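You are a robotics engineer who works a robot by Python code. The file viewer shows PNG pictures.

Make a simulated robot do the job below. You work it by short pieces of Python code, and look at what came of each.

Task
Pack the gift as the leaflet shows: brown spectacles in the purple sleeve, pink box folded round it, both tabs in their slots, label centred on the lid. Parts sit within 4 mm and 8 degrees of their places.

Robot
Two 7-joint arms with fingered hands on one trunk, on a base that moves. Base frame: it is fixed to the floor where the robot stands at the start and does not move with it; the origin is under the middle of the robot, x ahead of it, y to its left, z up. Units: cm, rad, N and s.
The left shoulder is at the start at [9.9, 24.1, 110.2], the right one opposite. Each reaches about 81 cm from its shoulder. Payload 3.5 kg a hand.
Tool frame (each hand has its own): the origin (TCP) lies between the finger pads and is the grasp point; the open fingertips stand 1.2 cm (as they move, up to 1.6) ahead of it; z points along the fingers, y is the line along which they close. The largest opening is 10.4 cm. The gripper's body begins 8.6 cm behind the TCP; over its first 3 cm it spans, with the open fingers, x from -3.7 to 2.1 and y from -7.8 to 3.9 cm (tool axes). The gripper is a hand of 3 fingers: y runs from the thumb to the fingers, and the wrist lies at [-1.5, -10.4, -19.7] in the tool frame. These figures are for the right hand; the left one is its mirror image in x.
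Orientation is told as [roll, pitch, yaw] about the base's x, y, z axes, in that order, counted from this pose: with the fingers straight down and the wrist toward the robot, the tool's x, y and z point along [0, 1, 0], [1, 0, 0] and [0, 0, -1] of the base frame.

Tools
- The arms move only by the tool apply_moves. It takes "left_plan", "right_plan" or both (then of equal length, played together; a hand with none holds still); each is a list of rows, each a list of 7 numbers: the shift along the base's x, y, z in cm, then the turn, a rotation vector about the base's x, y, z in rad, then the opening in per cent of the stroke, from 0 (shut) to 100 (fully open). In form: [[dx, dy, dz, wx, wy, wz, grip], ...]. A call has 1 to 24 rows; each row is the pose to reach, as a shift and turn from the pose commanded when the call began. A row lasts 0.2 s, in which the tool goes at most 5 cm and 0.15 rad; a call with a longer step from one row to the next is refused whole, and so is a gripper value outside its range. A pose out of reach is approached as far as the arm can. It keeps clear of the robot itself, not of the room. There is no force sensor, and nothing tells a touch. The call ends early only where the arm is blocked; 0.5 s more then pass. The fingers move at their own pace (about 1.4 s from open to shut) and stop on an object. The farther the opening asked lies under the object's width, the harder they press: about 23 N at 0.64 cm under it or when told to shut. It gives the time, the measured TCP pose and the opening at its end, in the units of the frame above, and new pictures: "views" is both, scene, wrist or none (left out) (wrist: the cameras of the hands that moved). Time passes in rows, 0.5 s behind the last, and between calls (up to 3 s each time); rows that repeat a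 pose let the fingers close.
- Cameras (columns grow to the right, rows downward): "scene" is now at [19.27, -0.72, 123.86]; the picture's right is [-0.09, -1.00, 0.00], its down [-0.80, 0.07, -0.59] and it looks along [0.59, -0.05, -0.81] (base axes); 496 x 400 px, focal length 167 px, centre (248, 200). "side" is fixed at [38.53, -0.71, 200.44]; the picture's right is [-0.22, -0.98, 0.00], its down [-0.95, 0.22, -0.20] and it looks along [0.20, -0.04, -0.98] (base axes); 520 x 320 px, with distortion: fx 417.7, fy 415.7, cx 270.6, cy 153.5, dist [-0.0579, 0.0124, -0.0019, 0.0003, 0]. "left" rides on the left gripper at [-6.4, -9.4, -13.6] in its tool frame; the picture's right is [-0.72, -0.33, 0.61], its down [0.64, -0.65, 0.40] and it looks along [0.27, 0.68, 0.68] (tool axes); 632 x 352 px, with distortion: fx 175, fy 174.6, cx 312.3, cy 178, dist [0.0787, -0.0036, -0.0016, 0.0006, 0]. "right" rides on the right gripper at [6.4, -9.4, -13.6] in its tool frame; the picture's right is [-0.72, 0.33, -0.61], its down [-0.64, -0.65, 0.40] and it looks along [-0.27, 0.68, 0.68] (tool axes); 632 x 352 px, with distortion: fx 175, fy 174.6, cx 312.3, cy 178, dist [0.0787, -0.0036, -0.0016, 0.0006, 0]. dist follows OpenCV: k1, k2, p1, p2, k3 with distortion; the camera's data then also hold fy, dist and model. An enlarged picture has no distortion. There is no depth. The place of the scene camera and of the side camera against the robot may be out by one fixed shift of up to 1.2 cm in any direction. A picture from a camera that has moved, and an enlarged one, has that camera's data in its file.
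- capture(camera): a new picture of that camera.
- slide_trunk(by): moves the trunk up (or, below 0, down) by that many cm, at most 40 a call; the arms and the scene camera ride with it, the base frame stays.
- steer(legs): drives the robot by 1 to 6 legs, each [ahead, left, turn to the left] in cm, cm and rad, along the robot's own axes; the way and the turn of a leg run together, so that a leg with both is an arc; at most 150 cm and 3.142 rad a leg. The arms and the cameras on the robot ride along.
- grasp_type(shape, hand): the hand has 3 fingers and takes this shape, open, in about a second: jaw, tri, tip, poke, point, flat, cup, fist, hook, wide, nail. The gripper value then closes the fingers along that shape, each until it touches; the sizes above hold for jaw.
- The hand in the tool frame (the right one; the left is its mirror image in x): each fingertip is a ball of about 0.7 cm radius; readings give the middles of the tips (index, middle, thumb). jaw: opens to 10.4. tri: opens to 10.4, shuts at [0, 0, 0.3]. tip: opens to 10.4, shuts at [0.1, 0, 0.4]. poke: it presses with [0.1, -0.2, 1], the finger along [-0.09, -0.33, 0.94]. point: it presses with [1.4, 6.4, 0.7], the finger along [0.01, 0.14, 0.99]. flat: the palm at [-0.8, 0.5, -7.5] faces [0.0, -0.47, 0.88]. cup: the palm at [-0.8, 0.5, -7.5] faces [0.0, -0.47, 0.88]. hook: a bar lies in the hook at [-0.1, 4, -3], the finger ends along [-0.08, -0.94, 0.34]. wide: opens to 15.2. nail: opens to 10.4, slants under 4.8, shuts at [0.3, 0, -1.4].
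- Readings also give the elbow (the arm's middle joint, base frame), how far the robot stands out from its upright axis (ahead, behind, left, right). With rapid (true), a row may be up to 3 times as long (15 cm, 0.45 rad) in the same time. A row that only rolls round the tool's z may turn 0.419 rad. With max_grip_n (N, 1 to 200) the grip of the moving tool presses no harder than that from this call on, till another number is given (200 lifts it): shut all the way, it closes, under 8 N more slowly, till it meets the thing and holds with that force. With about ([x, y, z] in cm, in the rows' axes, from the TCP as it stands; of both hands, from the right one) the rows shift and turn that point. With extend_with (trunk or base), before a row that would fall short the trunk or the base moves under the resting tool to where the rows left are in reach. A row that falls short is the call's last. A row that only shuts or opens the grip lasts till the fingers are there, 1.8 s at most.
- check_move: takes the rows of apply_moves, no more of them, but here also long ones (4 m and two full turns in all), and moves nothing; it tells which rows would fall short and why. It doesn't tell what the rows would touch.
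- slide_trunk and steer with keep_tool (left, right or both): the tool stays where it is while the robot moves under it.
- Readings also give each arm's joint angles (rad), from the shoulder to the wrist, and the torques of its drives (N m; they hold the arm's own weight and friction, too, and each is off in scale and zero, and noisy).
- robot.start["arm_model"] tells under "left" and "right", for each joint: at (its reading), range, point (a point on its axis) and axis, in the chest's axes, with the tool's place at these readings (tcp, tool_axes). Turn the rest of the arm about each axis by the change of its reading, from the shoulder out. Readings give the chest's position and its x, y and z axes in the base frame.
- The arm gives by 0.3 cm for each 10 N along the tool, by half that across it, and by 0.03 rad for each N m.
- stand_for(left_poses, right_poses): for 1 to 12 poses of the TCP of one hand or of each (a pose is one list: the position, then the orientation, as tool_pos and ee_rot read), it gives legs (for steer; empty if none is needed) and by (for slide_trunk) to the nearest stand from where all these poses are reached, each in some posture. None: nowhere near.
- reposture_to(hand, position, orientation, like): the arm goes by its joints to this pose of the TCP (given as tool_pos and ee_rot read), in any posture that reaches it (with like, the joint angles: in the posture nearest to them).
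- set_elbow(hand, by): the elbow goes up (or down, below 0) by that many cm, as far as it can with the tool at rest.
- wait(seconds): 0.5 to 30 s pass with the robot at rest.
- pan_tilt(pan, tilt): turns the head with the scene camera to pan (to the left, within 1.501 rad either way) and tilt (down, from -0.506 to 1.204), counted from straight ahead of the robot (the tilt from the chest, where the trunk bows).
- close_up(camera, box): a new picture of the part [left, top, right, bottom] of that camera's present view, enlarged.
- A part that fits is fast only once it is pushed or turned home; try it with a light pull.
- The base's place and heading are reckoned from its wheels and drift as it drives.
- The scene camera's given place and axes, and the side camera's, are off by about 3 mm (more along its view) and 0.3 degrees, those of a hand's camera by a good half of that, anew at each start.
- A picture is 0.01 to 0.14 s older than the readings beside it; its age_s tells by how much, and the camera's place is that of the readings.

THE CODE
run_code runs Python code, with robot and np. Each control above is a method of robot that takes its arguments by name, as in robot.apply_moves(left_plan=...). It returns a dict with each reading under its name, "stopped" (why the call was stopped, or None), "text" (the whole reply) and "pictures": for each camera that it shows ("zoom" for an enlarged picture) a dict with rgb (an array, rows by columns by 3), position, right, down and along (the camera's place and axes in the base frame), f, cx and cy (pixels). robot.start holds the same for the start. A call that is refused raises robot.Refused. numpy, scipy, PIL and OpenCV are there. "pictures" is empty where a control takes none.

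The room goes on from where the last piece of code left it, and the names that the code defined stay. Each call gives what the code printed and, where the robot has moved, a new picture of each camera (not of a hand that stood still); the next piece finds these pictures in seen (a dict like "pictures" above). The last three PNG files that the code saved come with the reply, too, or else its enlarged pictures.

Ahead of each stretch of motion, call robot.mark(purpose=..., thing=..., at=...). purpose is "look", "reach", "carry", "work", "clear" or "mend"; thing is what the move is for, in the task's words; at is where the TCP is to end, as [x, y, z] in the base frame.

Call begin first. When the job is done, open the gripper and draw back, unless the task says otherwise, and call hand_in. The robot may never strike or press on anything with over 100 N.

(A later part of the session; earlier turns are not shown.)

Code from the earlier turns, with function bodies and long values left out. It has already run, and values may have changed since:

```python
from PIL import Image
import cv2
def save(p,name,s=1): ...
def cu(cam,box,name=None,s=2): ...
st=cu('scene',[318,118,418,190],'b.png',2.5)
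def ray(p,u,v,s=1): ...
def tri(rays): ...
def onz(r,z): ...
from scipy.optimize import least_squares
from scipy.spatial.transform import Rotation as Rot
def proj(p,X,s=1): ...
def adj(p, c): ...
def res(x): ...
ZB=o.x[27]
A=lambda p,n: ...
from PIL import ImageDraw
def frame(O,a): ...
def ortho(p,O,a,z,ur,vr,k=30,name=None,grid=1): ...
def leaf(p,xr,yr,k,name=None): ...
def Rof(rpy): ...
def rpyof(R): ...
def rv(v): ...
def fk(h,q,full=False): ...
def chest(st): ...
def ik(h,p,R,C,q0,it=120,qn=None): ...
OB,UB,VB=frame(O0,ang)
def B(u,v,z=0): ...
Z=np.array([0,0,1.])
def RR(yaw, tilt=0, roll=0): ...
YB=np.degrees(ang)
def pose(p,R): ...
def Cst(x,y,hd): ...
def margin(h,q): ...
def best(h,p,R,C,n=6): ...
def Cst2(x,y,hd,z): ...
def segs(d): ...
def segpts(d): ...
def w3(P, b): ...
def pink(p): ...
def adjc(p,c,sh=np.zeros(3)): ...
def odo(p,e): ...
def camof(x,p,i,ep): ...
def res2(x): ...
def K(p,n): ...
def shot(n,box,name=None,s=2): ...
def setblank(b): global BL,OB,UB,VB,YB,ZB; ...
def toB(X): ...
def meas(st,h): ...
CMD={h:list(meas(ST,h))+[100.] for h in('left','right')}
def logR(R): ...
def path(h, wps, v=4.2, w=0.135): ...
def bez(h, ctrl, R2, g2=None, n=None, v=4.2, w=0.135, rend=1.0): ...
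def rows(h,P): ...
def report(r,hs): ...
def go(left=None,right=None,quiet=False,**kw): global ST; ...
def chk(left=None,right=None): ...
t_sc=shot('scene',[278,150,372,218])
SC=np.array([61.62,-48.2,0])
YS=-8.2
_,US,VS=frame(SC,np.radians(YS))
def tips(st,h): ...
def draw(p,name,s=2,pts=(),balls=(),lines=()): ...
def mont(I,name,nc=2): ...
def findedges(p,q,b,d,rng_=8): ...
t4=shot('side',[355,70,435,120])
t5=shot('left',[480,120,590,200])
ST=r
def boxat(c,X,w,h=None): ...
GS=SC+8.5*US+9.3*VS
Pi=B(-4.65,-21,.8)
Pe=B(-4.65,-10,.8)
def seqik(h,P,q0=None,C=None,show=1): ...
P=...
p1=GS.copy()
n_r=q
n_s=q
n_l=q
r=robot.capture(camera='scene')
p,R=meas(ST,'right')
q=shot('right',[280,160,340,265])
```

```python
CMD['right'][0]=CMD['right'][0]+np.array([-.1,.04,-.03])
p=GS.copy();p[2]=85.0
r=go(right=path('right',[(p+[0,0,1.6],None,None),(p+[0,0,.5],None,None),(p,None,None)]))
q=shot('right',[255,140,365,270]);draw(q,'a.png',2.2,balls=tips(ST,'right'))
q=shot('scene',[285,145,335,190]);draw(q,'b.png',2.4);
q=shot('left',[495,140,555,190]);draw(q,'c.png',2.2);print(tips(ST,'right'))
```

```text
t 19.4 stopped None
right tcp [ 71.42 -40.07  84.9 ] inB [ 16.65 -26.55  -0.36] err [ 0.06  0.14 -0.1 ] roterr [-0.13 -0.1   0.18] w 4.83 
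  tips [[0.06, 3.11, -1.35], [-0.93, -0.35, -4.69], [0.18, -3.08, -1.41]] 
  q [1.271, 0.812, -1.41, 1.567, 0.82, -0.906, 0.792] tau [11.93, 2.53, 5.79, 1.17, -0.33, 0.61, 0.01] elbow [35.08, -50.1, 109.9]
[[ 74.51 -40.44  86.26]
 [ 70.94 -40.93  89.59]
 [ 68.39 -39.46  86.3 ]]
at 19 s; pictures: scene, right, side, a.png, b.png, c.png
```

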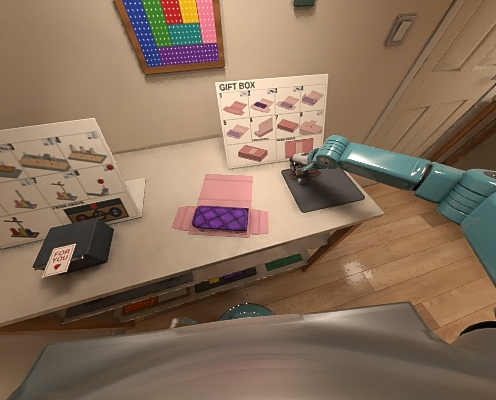

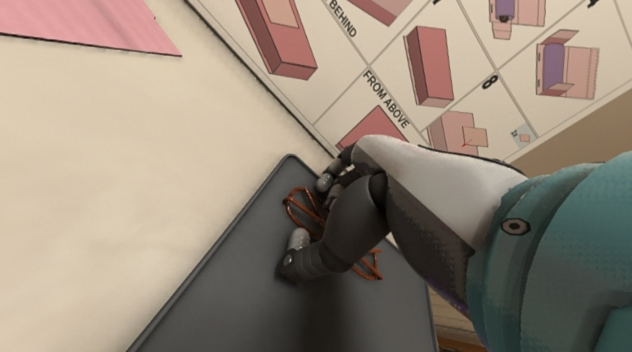

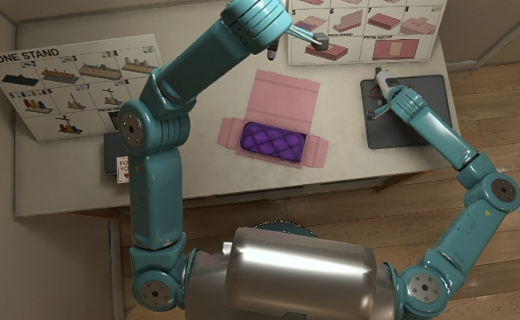

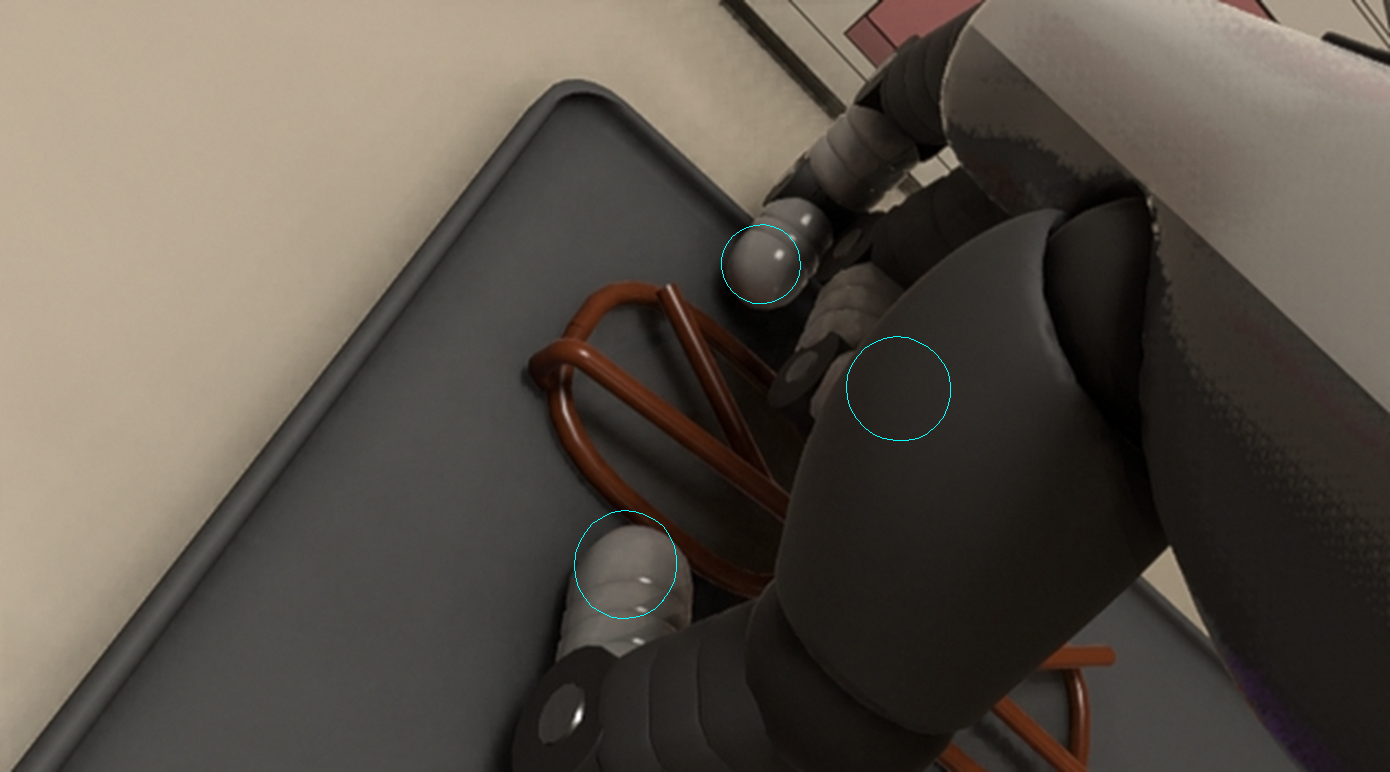

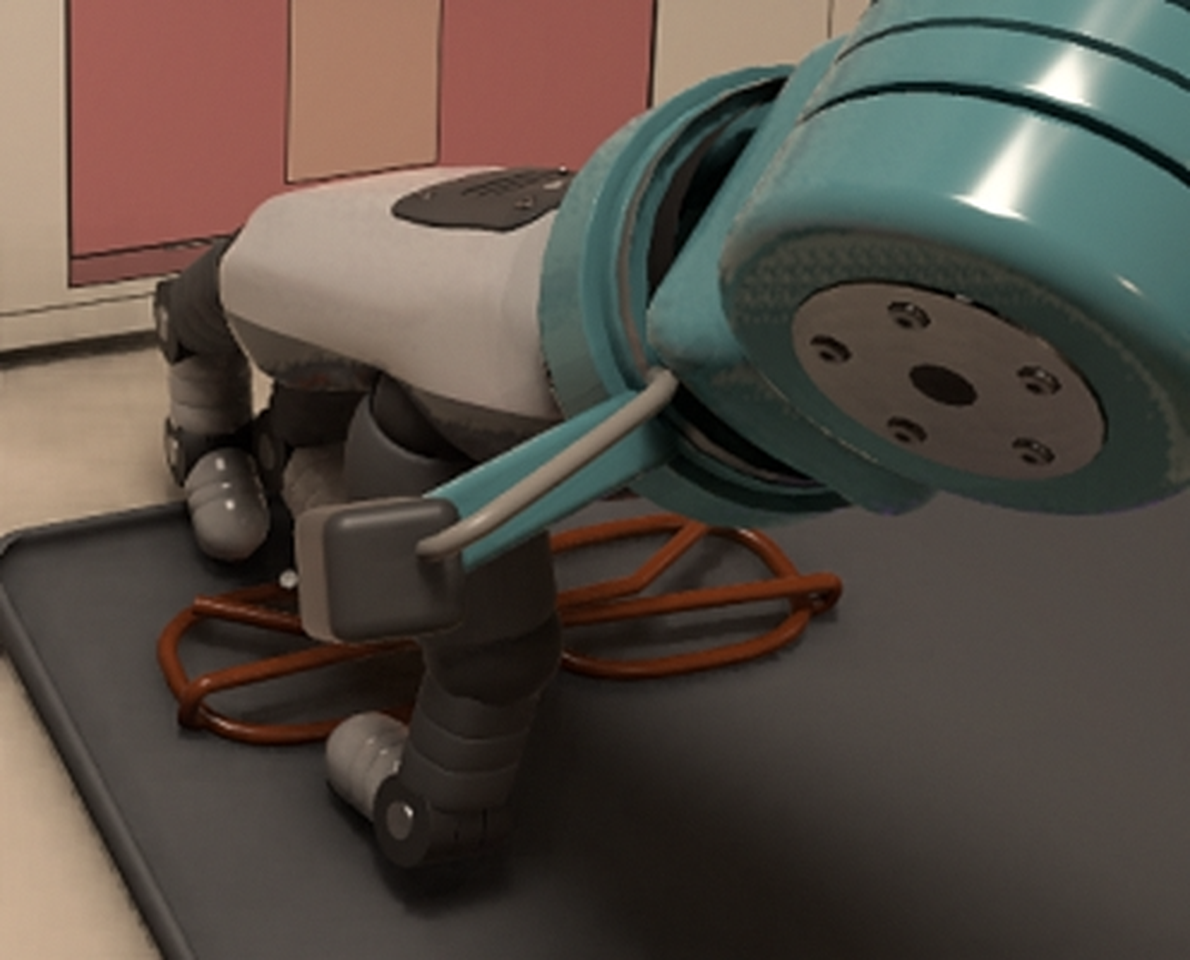

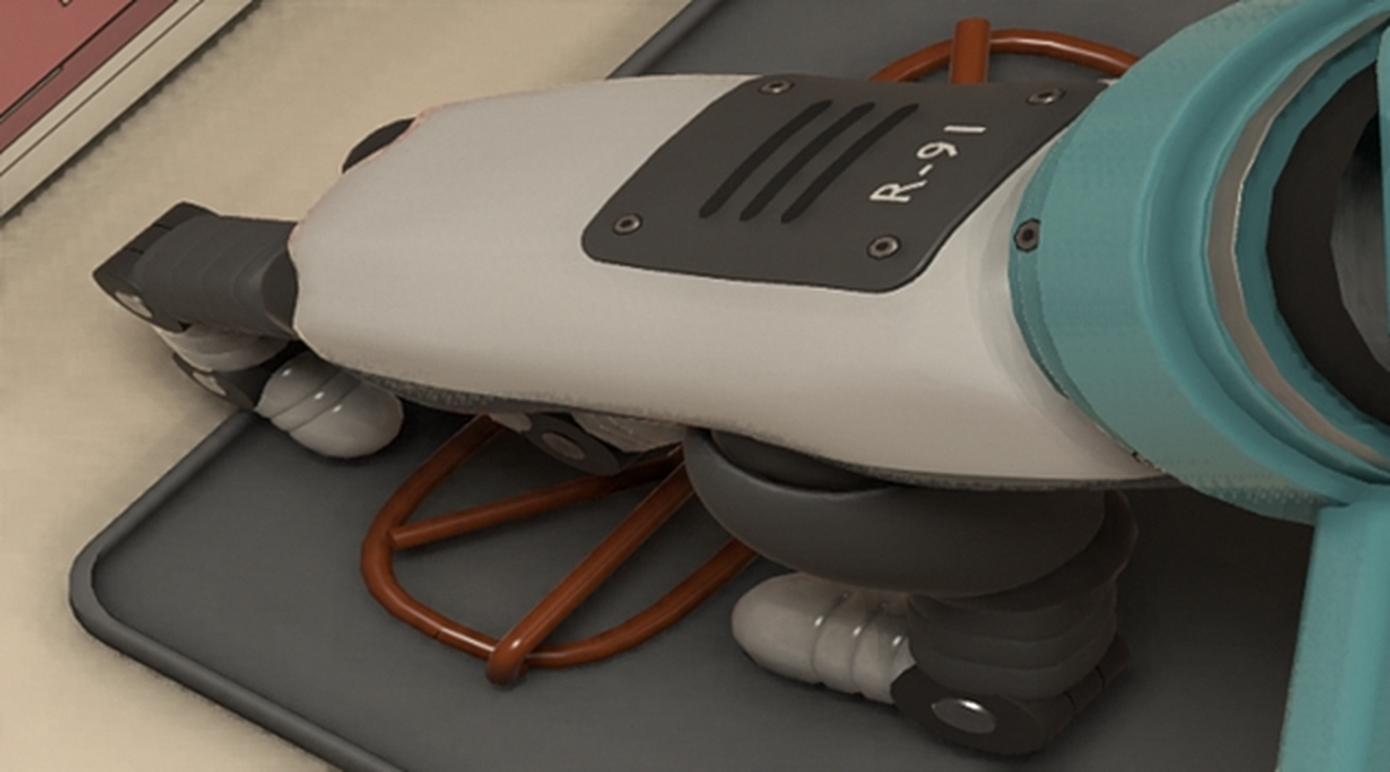

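```python
p=CMD['right'][0]+[0,0,-.22]
r=go(right=path('right',[(p,None,None)]))
r=go(right=path('right',[(None,None,0)]),max_grip_n=5)
q=shot('right',[255,140,395,290]);draw(q,'a.png',2,balls=tips(ST,'right'))
robot.mark(purpose='carry',thing='brown spectacles',at=list(B(-4.65,-10,.3)))
r=go(right=path('right',[(p+[0,0,2.4],None,None)],v=.8))
q=shot('right',[255,140,395,290]);draw(q,'b.png',2,balls=tips(ST,'right'));g_r=q
q=shot('scene',[283,140,338,190]);draw(q,'c.png',2.4);g_s=q;g_l=shot('left',[490,120,590,200]);g_d=shot('side',[360,60,430,115])
```

```text
t 19.7 stopped None
right tcp [ 71.41 -40.28  84.84] inB [ 16.73 -26.74  -0.42] err [ 0.05 -0.07  0.06] roterr [-0.15 -0.21  0.06] w 4.84 
  tips [[0.06, 3.11, -1.35], [-0.93, -0.35, -4.69], [0.18, -3.08, -1.41]] 
  q [1.267, 0.81, -1.41, 1.564, 0.817, -0.902, 0.794] tau [11.0, 1.37, 5.45, 0.88, -0.28, 0.54, 0.07] elbow [35.28, -50.21, 109.61]
t 21.0 stopped None
right tcp [ 71.42 -40.24  84.82] inB [ 16.72 -26.7   -0.44] err [ 0.06 -0.03  0.04] roterr [-0.13 -0.1   0.06] w 3.62 
  tips [[0.22, 2.49, -1.4], [-0.83, -0.37, -5.18], [0.03, -2.65, -1.54]] 
  q [1.265, 0.81, -1.41, 1.564, 0.815, -0.902, 0.794] tau [12.16, 2.29, 5.45, 1.31, -0.24, 0.48, 0.05] elbow [35.28, -50.21, 109.61]
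t 22.3 stopped None
right tcp [ 71.32 -40.39  87.04] inB [ 16.7  -26.88   1.78] err [-0.04 -0.18 -0.14] roterr [-0.07 -0.11  0.06] w 3.58 
  tips [[0.22, 2.49, -1.4], [-0.81, -0.41, -5.69], [0.03, -2.65, -1.54]] 
  q [1.318, 0.831, -1.417, 1.6, 0.859, -0.939, 0.789] tau [12.85, 2.17, 5.93, 1.2, -0.22, 0.47, -0.02] elbow [34.91, -50.27, 111.24]
at 22 s; pictures: scene, right, side, a.png, b.png, c.png
```

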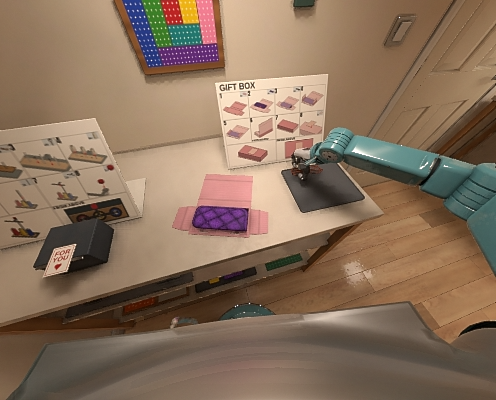

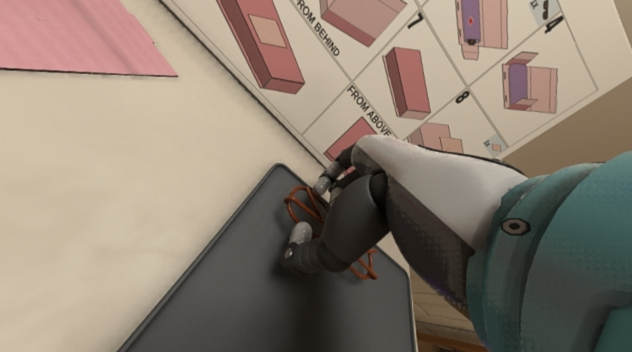

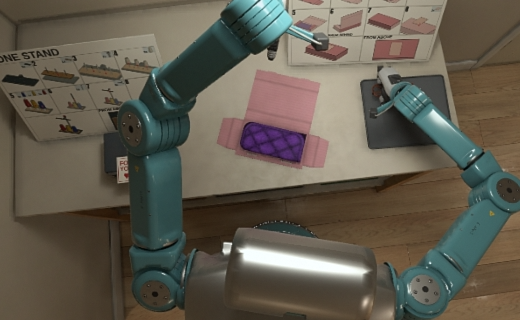

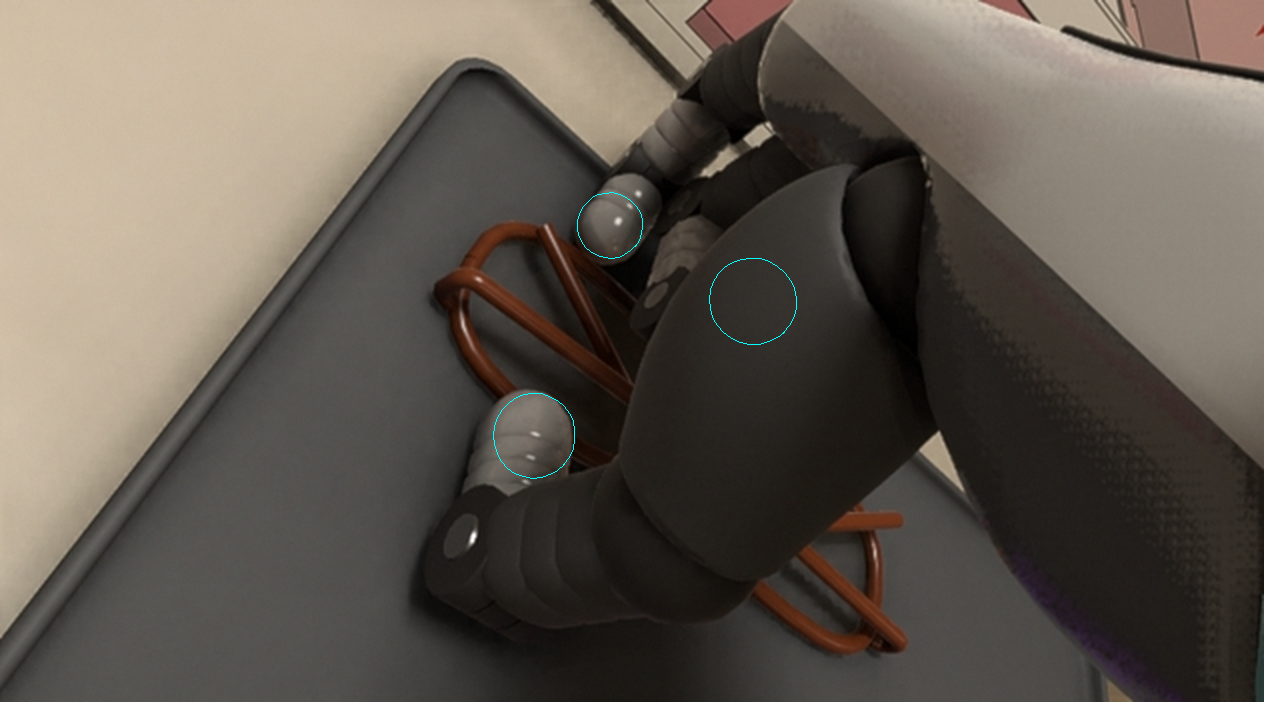

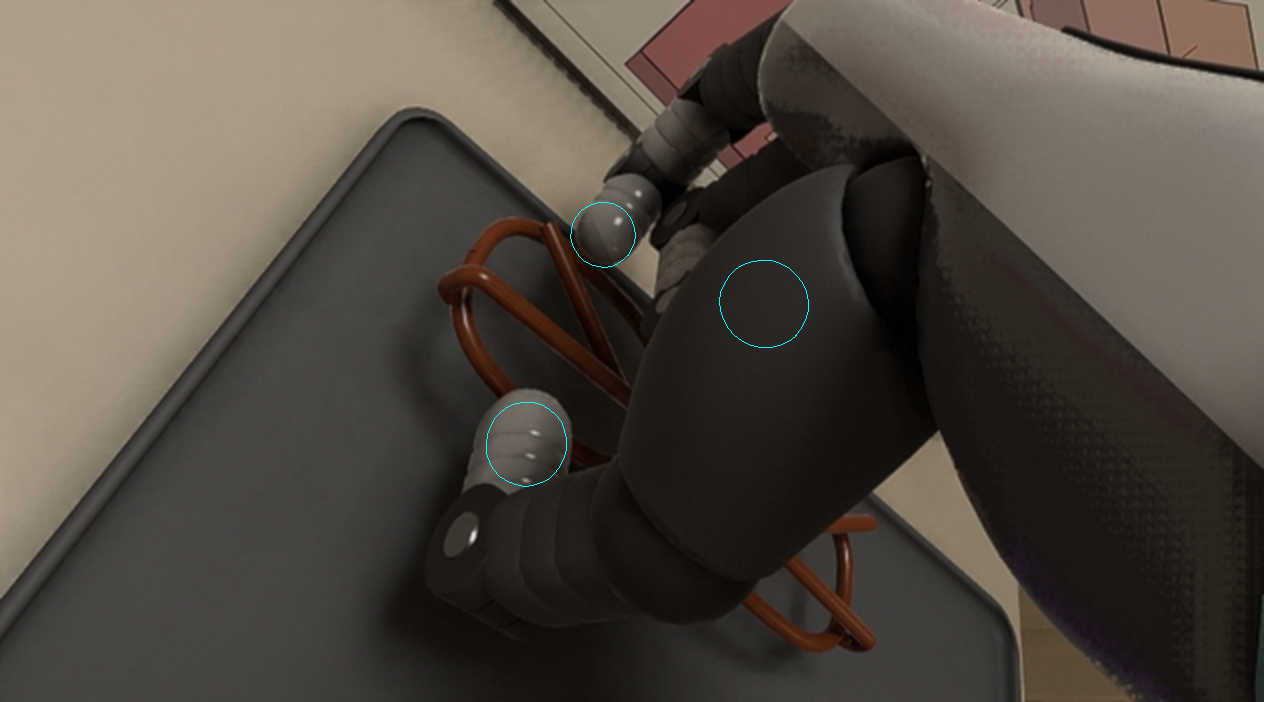

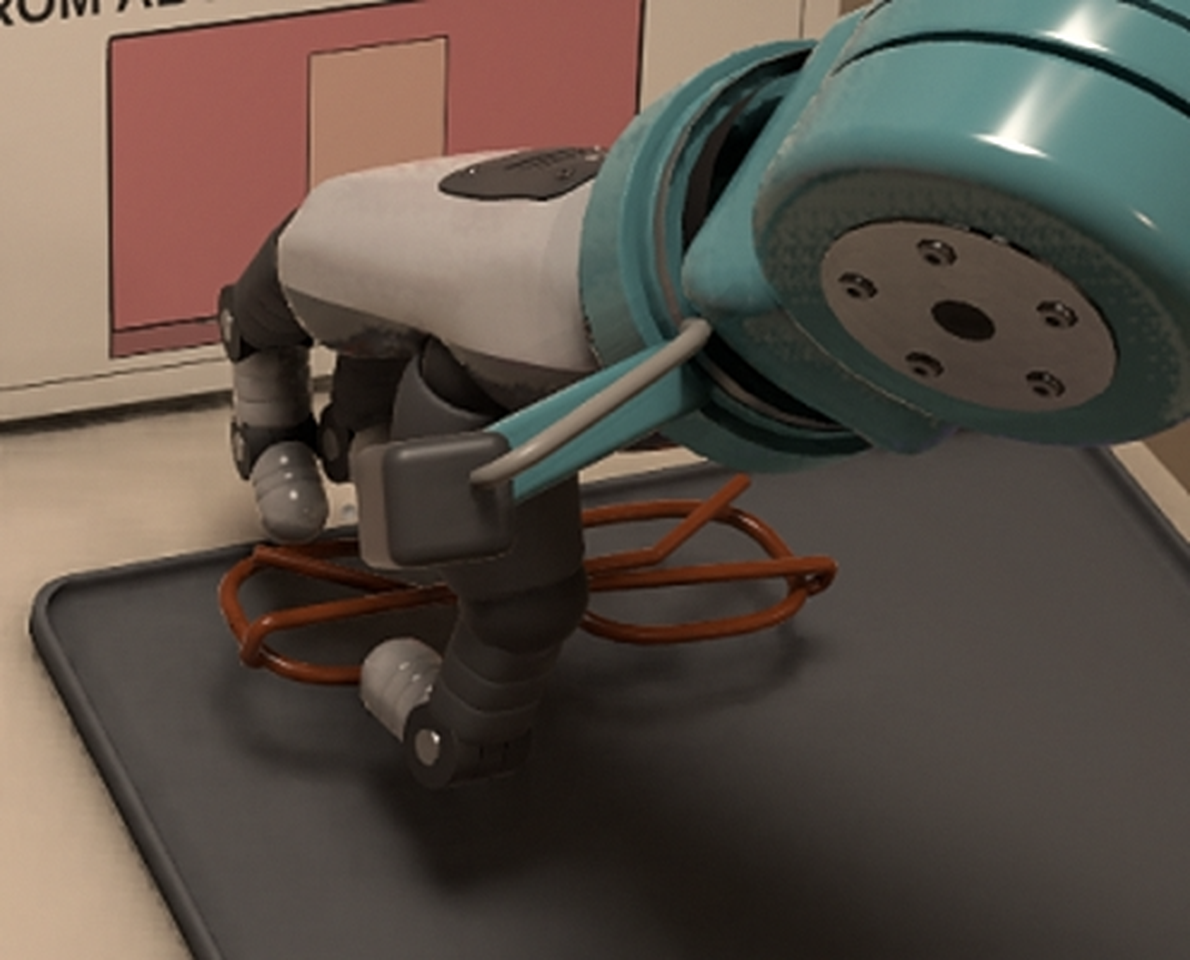

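```python
from scipy.spatial import cKDTree
from scipy.ndimage import distance_transform_edt, maximum_filter
def specmodel(hz=(.85,1.1,.65,.62)):
    # axes: x = away from the brow, y = toward the held end, z up; origin mid rim plane
    t=np.linspace(0,2*np.pi,160);e=2/3.
    L=[np.c_[1.79*np.sign(np.sin(t))*abs(np.sin(t))**e,s*3.5+2.68*np.sign(np.cos(t))*abs(np.cos(t))**e,0*t] for s in(1,-1)]
    def pl(*P): return np.vstack([np.linspace(a,b,50) for a,b in zip(P[:-1],P[1:])])
    L.append(pl([-.88,6.1,0],[-.88,6.5,0],[-.88,6.5,hz[0]],[-.42,-2.65,hz[1]],[1.45,-5.75,hz[1]]))
    L.append(pl([-.88,-6.1,0],[-.88,-6.5,0],[-.88,-6.5,hz[2]],[-.42,2.4,hz[3]],[1.45,5.4,hz[3]]))
    L.append(pl([-.6,.8,0],[-.9,0,0],[-.6,-.8,0]))
    return L
def brown(p):
    im=np.asarray(p['rgb']).astype(float)+1;m=(im[...,0]/im[...,1]>1.65)&(im[...,1]/im[...,2]>1.25)&(im[...,0]>35)
    d=distance_transform_edt(m);sk=(d>=maximum_filter(d,3)-.3)&(d>1.2);y,x=np.nonzero(sk);return np.c_[x,y]+.5
def fitspec(ps,p0,R0_,hz=None,fithz=False):
    D=[]
    for p in ps:
        b=brown(p);uv=proj(p,np.vstack(specmodel())@R0_.T+p0);D.append(b[cKDTree(uv).query(b)[0]<35])
    hz=HZ if hz is None else hz
    def f(x):
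        X=np.vstack(specmodel(x[6:] if fithz else hz))@(rv(x[3:6])@R0_).T+p0+x[:3]
        return np.concatenate([cKDTree(proj(p,X)).query(d)[0]*np.linalg.norm(p['position']-p0)/p['f']/np.sqrt(len(d)/100) for p,d in zip(ps,D) if len(d)>10])
    s=least_squares(f,np.r_[np.zeros(6),hz] if fithz else np.zeros(6),loss='soft_l1',f_scale=.05,x_scale=[1,1,1,.1,.1,.1]+([1]*4 if fithz else []),diff_step=None)
    print('fit',[len(d) for d in D],round(s.cost,3),s.x[6:]);return p0+s.x[:3],rv(s.x[3:6])@R0_,s.x[6:]
HZ=np.array([.85,1.1,.65,.62])
sp0=SC+8.5*US+5.42*VS+[0,0,85.65];sR0=rv(Z*np.radians(YS))
sp0,sR0,HZ=fitspec([t4,t5,K(st,'scene') if False else t_sc and K({k:v for k,v in cu('scene',[280,150,340,195]).items()},'scene')][:2]+[n_r,n_s],sp0,sR0,fithz=True)
print(sp0,Rot.from_matrix(sR0).as_euler('xyz',degrees=True))
sp,sR,_=fitspec([g_r,g_s,g_l,g_d],sp0+[0,0,2.0],sR0)
print(sp,Rot.from_matrix(sR).as_euler('xyz',degrees=True))
p,R=meas(ST,'right');SPT=((sp-p)@R,R.T@sR);print('in tool',SPT[0])
ls=[l@sR.T+sp for l in specmodel(HZ)]
draw(g_r,'a.png',2,lines=ls);draw(g_s,'b.png',2,lines=ls);draw(g_l,'c.png',2,lines=ls);
```

```text
fit [1140, 799, 377, 533] 1.84 [0.71 0.84 0.44 0.42]
[ 70.79 -44.02  85.71] [ 0.15  0.05 -8.25]
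fit [391, 458, 204, 159] 1.114 []
[ 70.7  -44.02  87.9 ] [ 4.57  0.4  -8.16]
in tool [-3.68 -0.1  -0.86]
at 22 s; pictures: a.png, b.png, c.png
```

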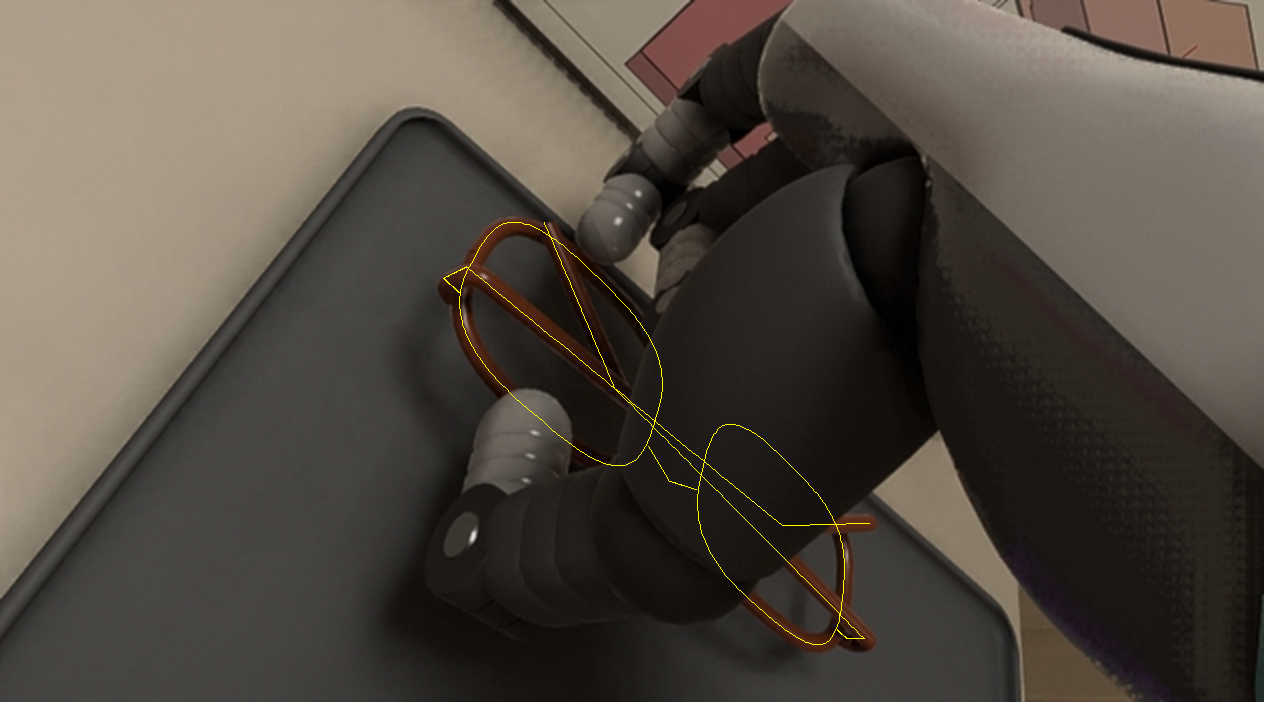

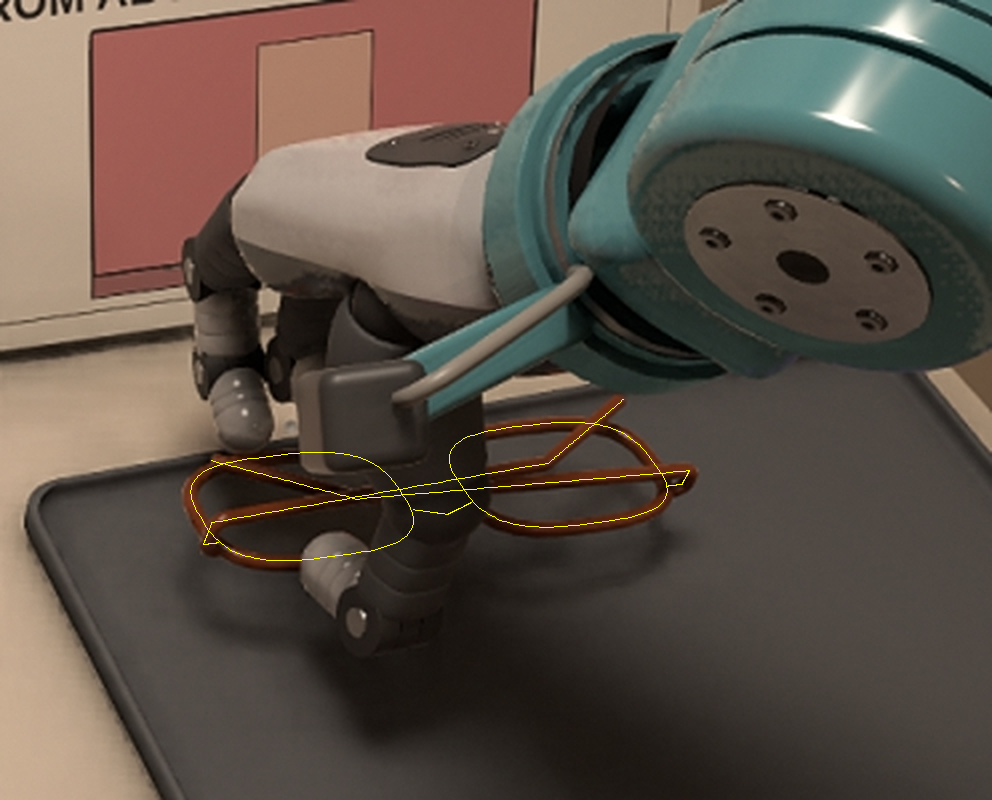

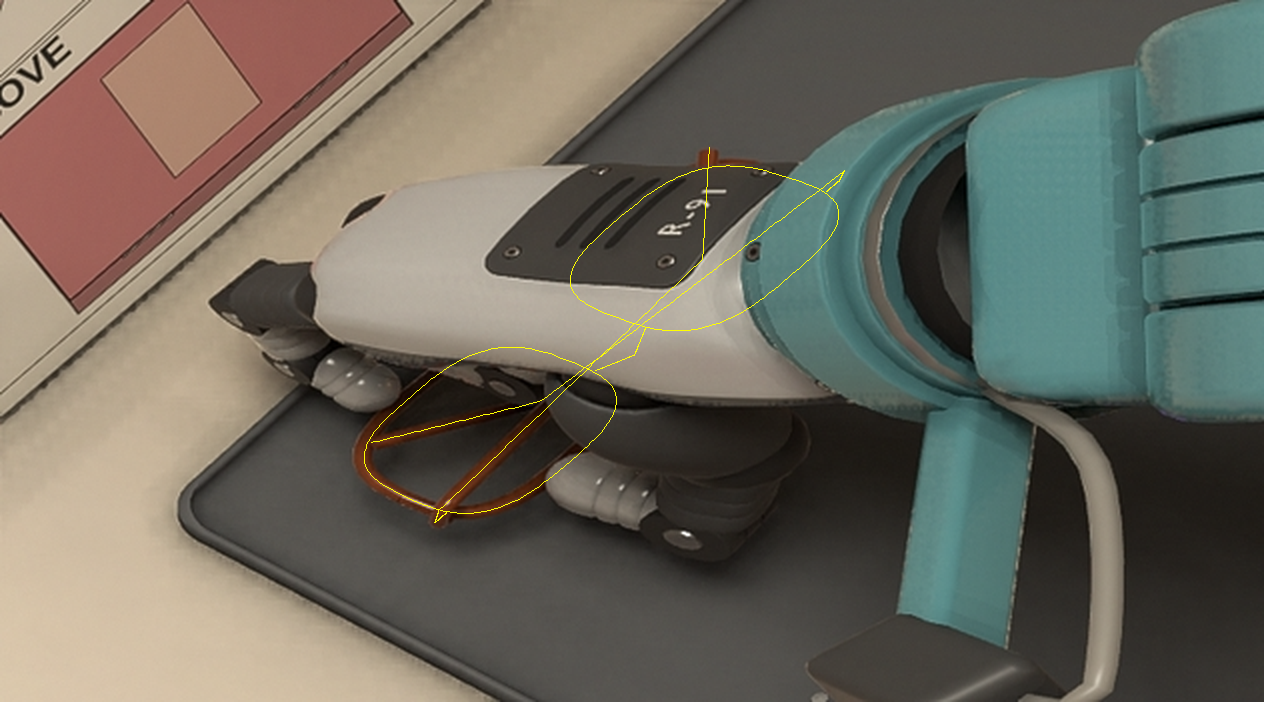

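```python
def handfor(spos,sRot):
    R=sRot@SPT[1].T;return spos-R@SPT[0],R
sRt=rv(Z*np.radians(YB+180))
pi_,Ri=handfor(B(-4.62,-17,1.5),sRt);print(toB(pi_))
p0=CMD['right'][0]
PR=bez('right',[p0+[0,0,5],pi_+[0,0,5]-3*VB,pi_],Ri,None,w=.14)
RL=RR(YB-90);pl_=B(-4.62,3.5,2.45+1.5)
CMD['left'][:2]=meas(ST,'left')
PL=bez('left',[pl_+[0,0,32]+8*VB,pl_+[0,0,12],pl_],RL,46,n=len(PR))
chk(left=PL,right=PR);seqik('left',PL,show=7)
print(len(PR))
```

```text
[ -4.72 -20.6    0.35]
21 rows; every row is in reach
left fingertips at the last pose, as now bent (base frame): [[62.1, -8.6, 88.9], [63.6, -9.5, 88.8], [67.8, 1.6, 89.0]]
right fingertips at the last pose, as now bent (base frame): [[52.4, -24.7, 87.0], [55.4, -25.3, 91.3], [57.0, -26.8, 87.0]]
0 [ 73.04  -7.81 132.93] [ 2.12  0.2  -0.94  1.26  1.17 -1.99  0.83] m 0.02 e 0.01 0.001 elbow [ 61.54  17.   132.86]
7 [ 69.14  -2.07 118.65] [ 1.64  0.58 -0.78  1.93  1.38 -1.77  0.55] m 0.23 e 0.00 0.000 elbow [ 64.32  27.89 119.47]
14 [ 66.36  -2.42 102.87] [ 1.2   0.7  -0.81  2.04  1.44 -1.46 -0.08] m 0.47 e 0.00 0.000 elbow [ 61.26  31.77 109.07]
20 [65.34 -3.76 89.21] [ 1.    0.6  -0.95  1.77  1.5  -1.36 -0.8 ] m 0.65 e 0.00 0.000 elbow [ 59.25  29.7  103.6 ]
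21
at 22 s; pictures: scene, side
```

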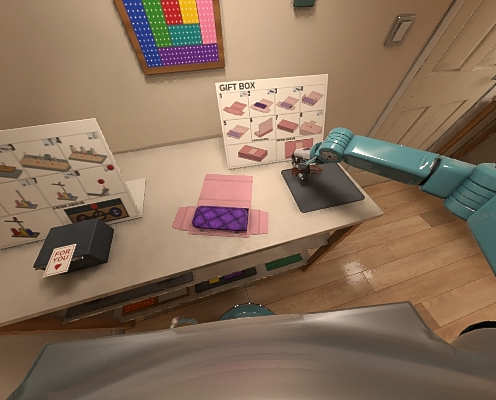

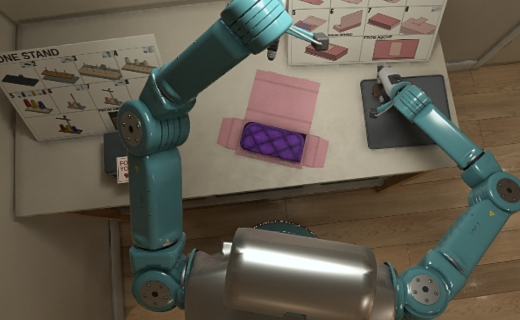

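```python
robot.mark(purpose='carry',thing='brown spectacles',at=list(handfor(B(-4.62,-6.3,.8),sRt)[0]))
r=robot.grasp_type(shape='nail',hand='left')
PL=[(p,R,max(46,100-54*(i+1)/12)) for i,(p,R,g) in enumerate(PL)]
r=go(left=PL,right=PR)
def look(n,X,w,name=None,s=2,h=None,**kw):
    c=K(robot.capture(camera=n)['pictures'][n],n);H,W=c['rgb'].shape[:2];u,v=proj(c,X)[0];h=h or w*H/W
    b=[max(0,u-w/2),max(0,v-h/2),min(W,u+w/2),min(H,v+h/2)];q=shot(n,[float(a) for a in b])
    if name:draw(q,name,s,**kw)
    return q
M=B(-4.6,-13,1)
i_r=look('right',M,280,'a.png');i_s=look('scene',M,90,'b.png',2.4);i_l=look('left',M,220,'c.png');i_d=look('side',M,120)
```

```text
t 28.0 stopped None
left tcp [65.13 -3.74 89.04] inB [-4.82  3.43  3.78] err [-0.21  0.02 -0.17] roterr [-0.21  0.1   0.17] w 4.84 
  tips [[-0.1, 3.11, -1.37], [0.9, -0.39, -4.66], [-0.08, -3.19, -1.43]] 
  q [1.159, 0.682, -1.183, 1.777, 1.618, -1.197, -0.799] tau [9.08, 1.84, 7.52, 2.46, 0.53, 0.3, -0.06] elbow [60.49, 31.23, 107.05]
right tcp [ 54.78 -25.67  85.52] inB [ -4.6  -20.82   0.26] err [ 0.01 -0.26 -0.09] roterr [ 0.09  0.03 -0.15] w 3.58 
  tips [[0.22, 2.49, -1.4], [-0.81, -0.41, -5.69], [0.03, -2.65, -1.54]] 
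  q [1.337, 0.564, -1.485, 1.525, 1.883, -1.674, -2.049] tau [11.93, 0.88, 4.89, 1.42, 0.61, -0.2, -0.02] elbow [41.18, -45.54, 109.59]
at 28 s; pictures: scene, right, left, side, a.png, b.png, c.png
```

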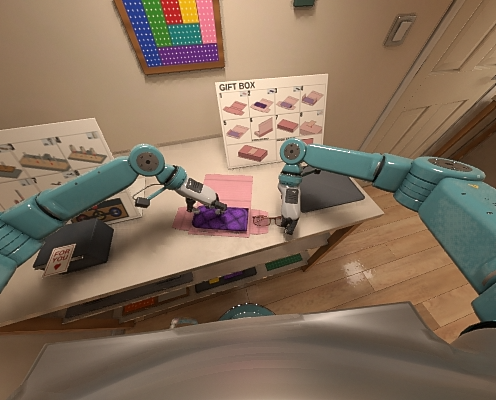

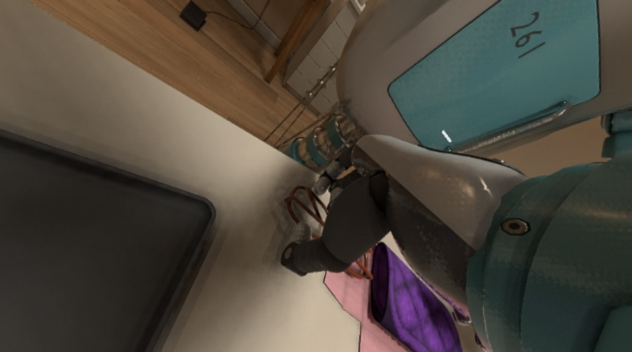

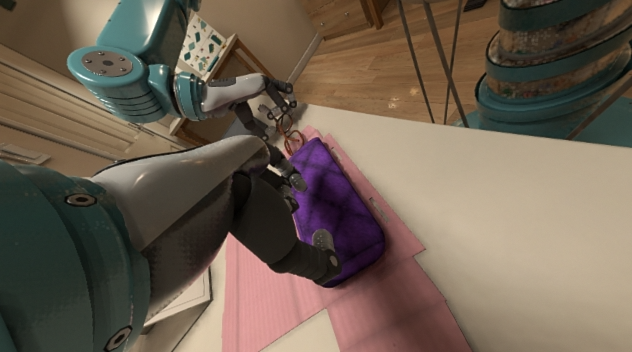

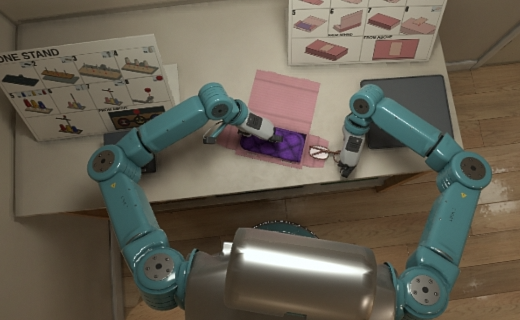

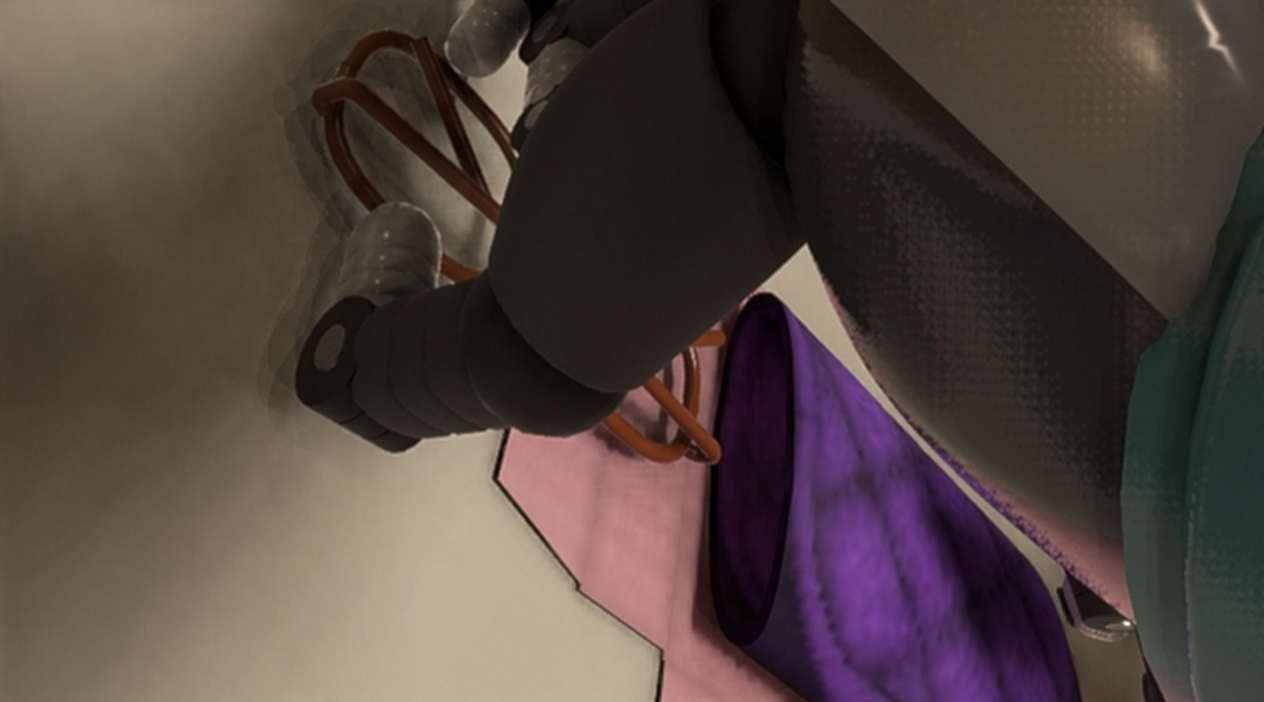

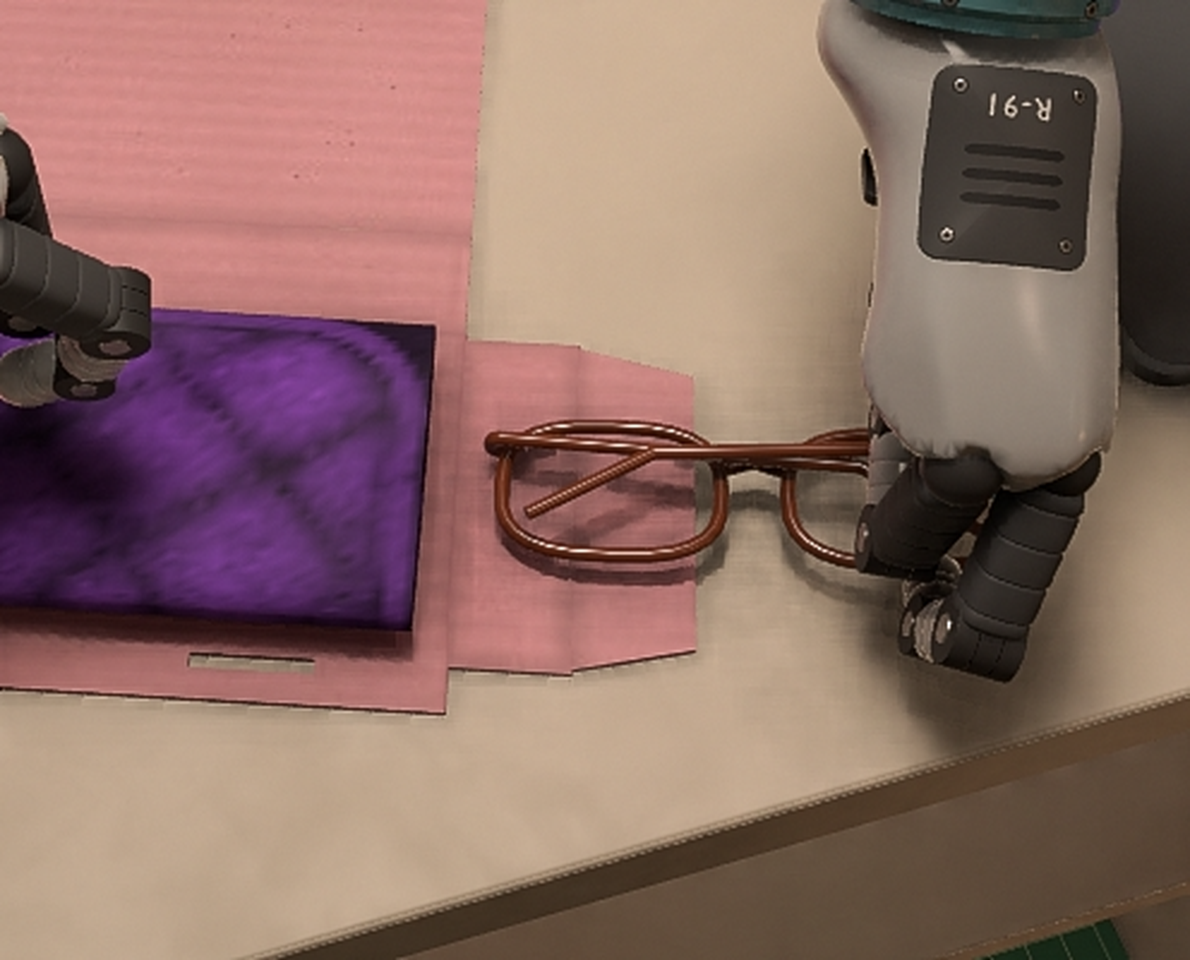

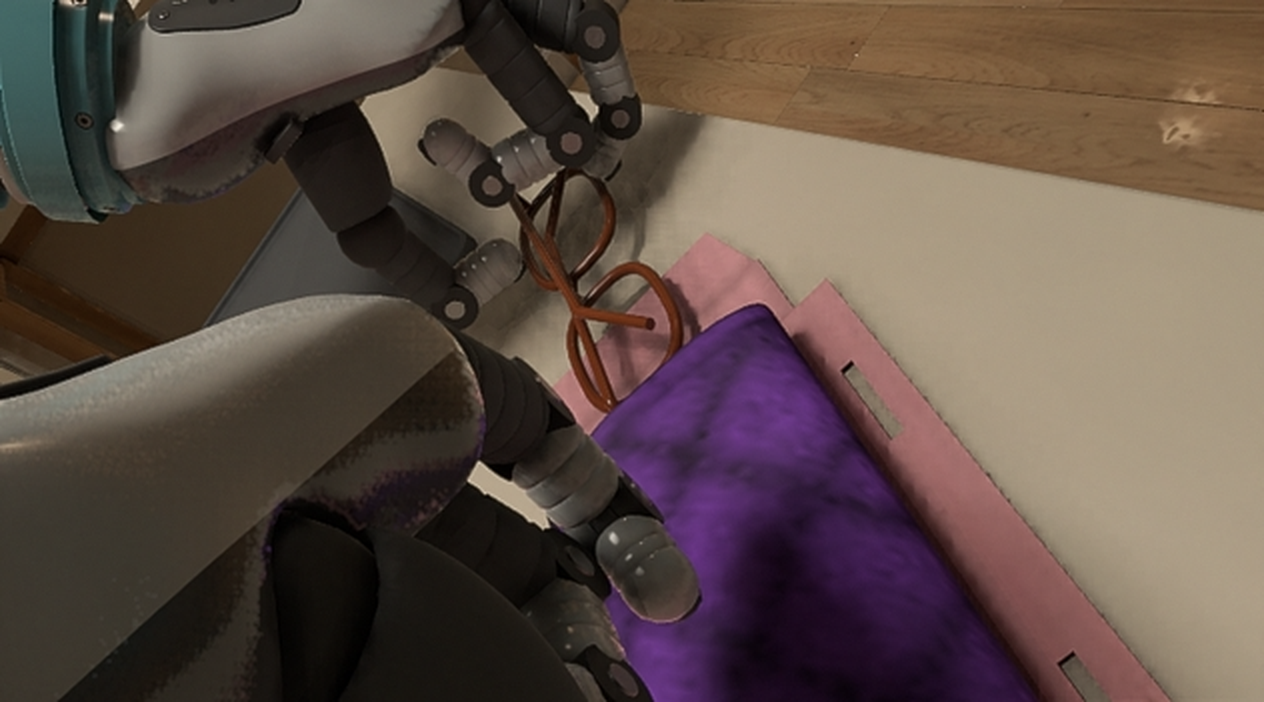

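```python
p,R=meas(ST,'right');sp=p+R@SPT[0];sR=R@SPT[1]
def brown(p):
    im=np.asarray(p['rgb']).astype(float)+1;m=(im[...,0]/im[...,1]>1.6)&(im[...,1]/im[...,2]>1.3)&(im[...,0]>35)
    d=distance_transform_edt(m);sk=(d>=maximum_filter(d,3)-.3)&(d>1.2);y,x=np.nonzero(sk);return np.c_[x,y]+.5
sp,sR,_=fitspec([i_r,i_s,i_l,i_d],sp,sR)
print(toB(sp),Rot.from_matrix(sRt.T@sR).as_euler('xyz',degrees=True));print('in tool',(sp-p)@R,SPT[0])
SPT=((sp-p)@R,R.T@sR)
def planeview(p,O,ex,ey,xr,yr,k,name=None):
    xs=np.arange(xr[0],xr[1],1/k)+.5/k;ys=np.arange(yr[1],yr[0],-1/k)-.5/k
    X=O+xs[None,:,None]*ex+ys[:,None,None]*ey
    uv=proj(p,X.reshape(-1,3)).reshape(len(ys),len(xs),2).astype(np.float32)-.5
    im=cv2.remap(np.asarray(p['rgb']).astype(np.uint8),uv[...,0],uv[...,1],cv2.INTER_CUBIC)
    im=(255*(im/255.)**.6).astype(np.uint8);I=Image.fromarray(im).convert('RGBA');L=Image.new('RGBA',I.size,(0,0,0,0));d=ImageDraw.Draw(L)
    for y in np.arange(np.ceil(yr[0]),yr[1]):d.line([(0,(yr[1]-y)*k),(I.width,(yr[1]-y)*k)],fill=(0,255,255,80));d.text((2,(yr[1]-y)*k-10),'%g'%y,fill=(255,255,0,255))
    for x in np.arange(np.ceil(xr[0]),xr[1]):d.line([((x-xr[0])*k,0),((x-xr[0])*k,I.height)],fill=(0,255,255,80));d.text(((x-xr[0])*k+2,2),'%g'%x,fill=(255,255,0,255))
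    I=Image.alpha_composite(I,L).convert('RGB')
    if name:I.save(name)
    return I
m_r=look('right',B(-4.6,-9,1.2),130)
planeview(m_r,B(0,-8.75,0),UB,Z,(-11,2),(-1.5,4),90,'a.png')
mont([ortho(q,OB,BL[2],z,(-11,1),(-24,-6),45) for q,z in((i_d,sp[2]),(i_s,sp[2]),(i_r,ZB),(i_d,ZB+1.2))],'b.png')
draw(i_l,'c.png',2,lines=[l@sR.T+sp for l in specmodel(HZ)]);
```

```text
fit [294, 450, 256, 89] 1.868 []
[ -4.68 -17.08   1.01] [ 2.14  0.61 -0.05]
in tool [-3.79  0.1  -0.44] [-3.68 -0.1  -0.86]
at 28 s; pictures: a.png, b.png, c.png
```

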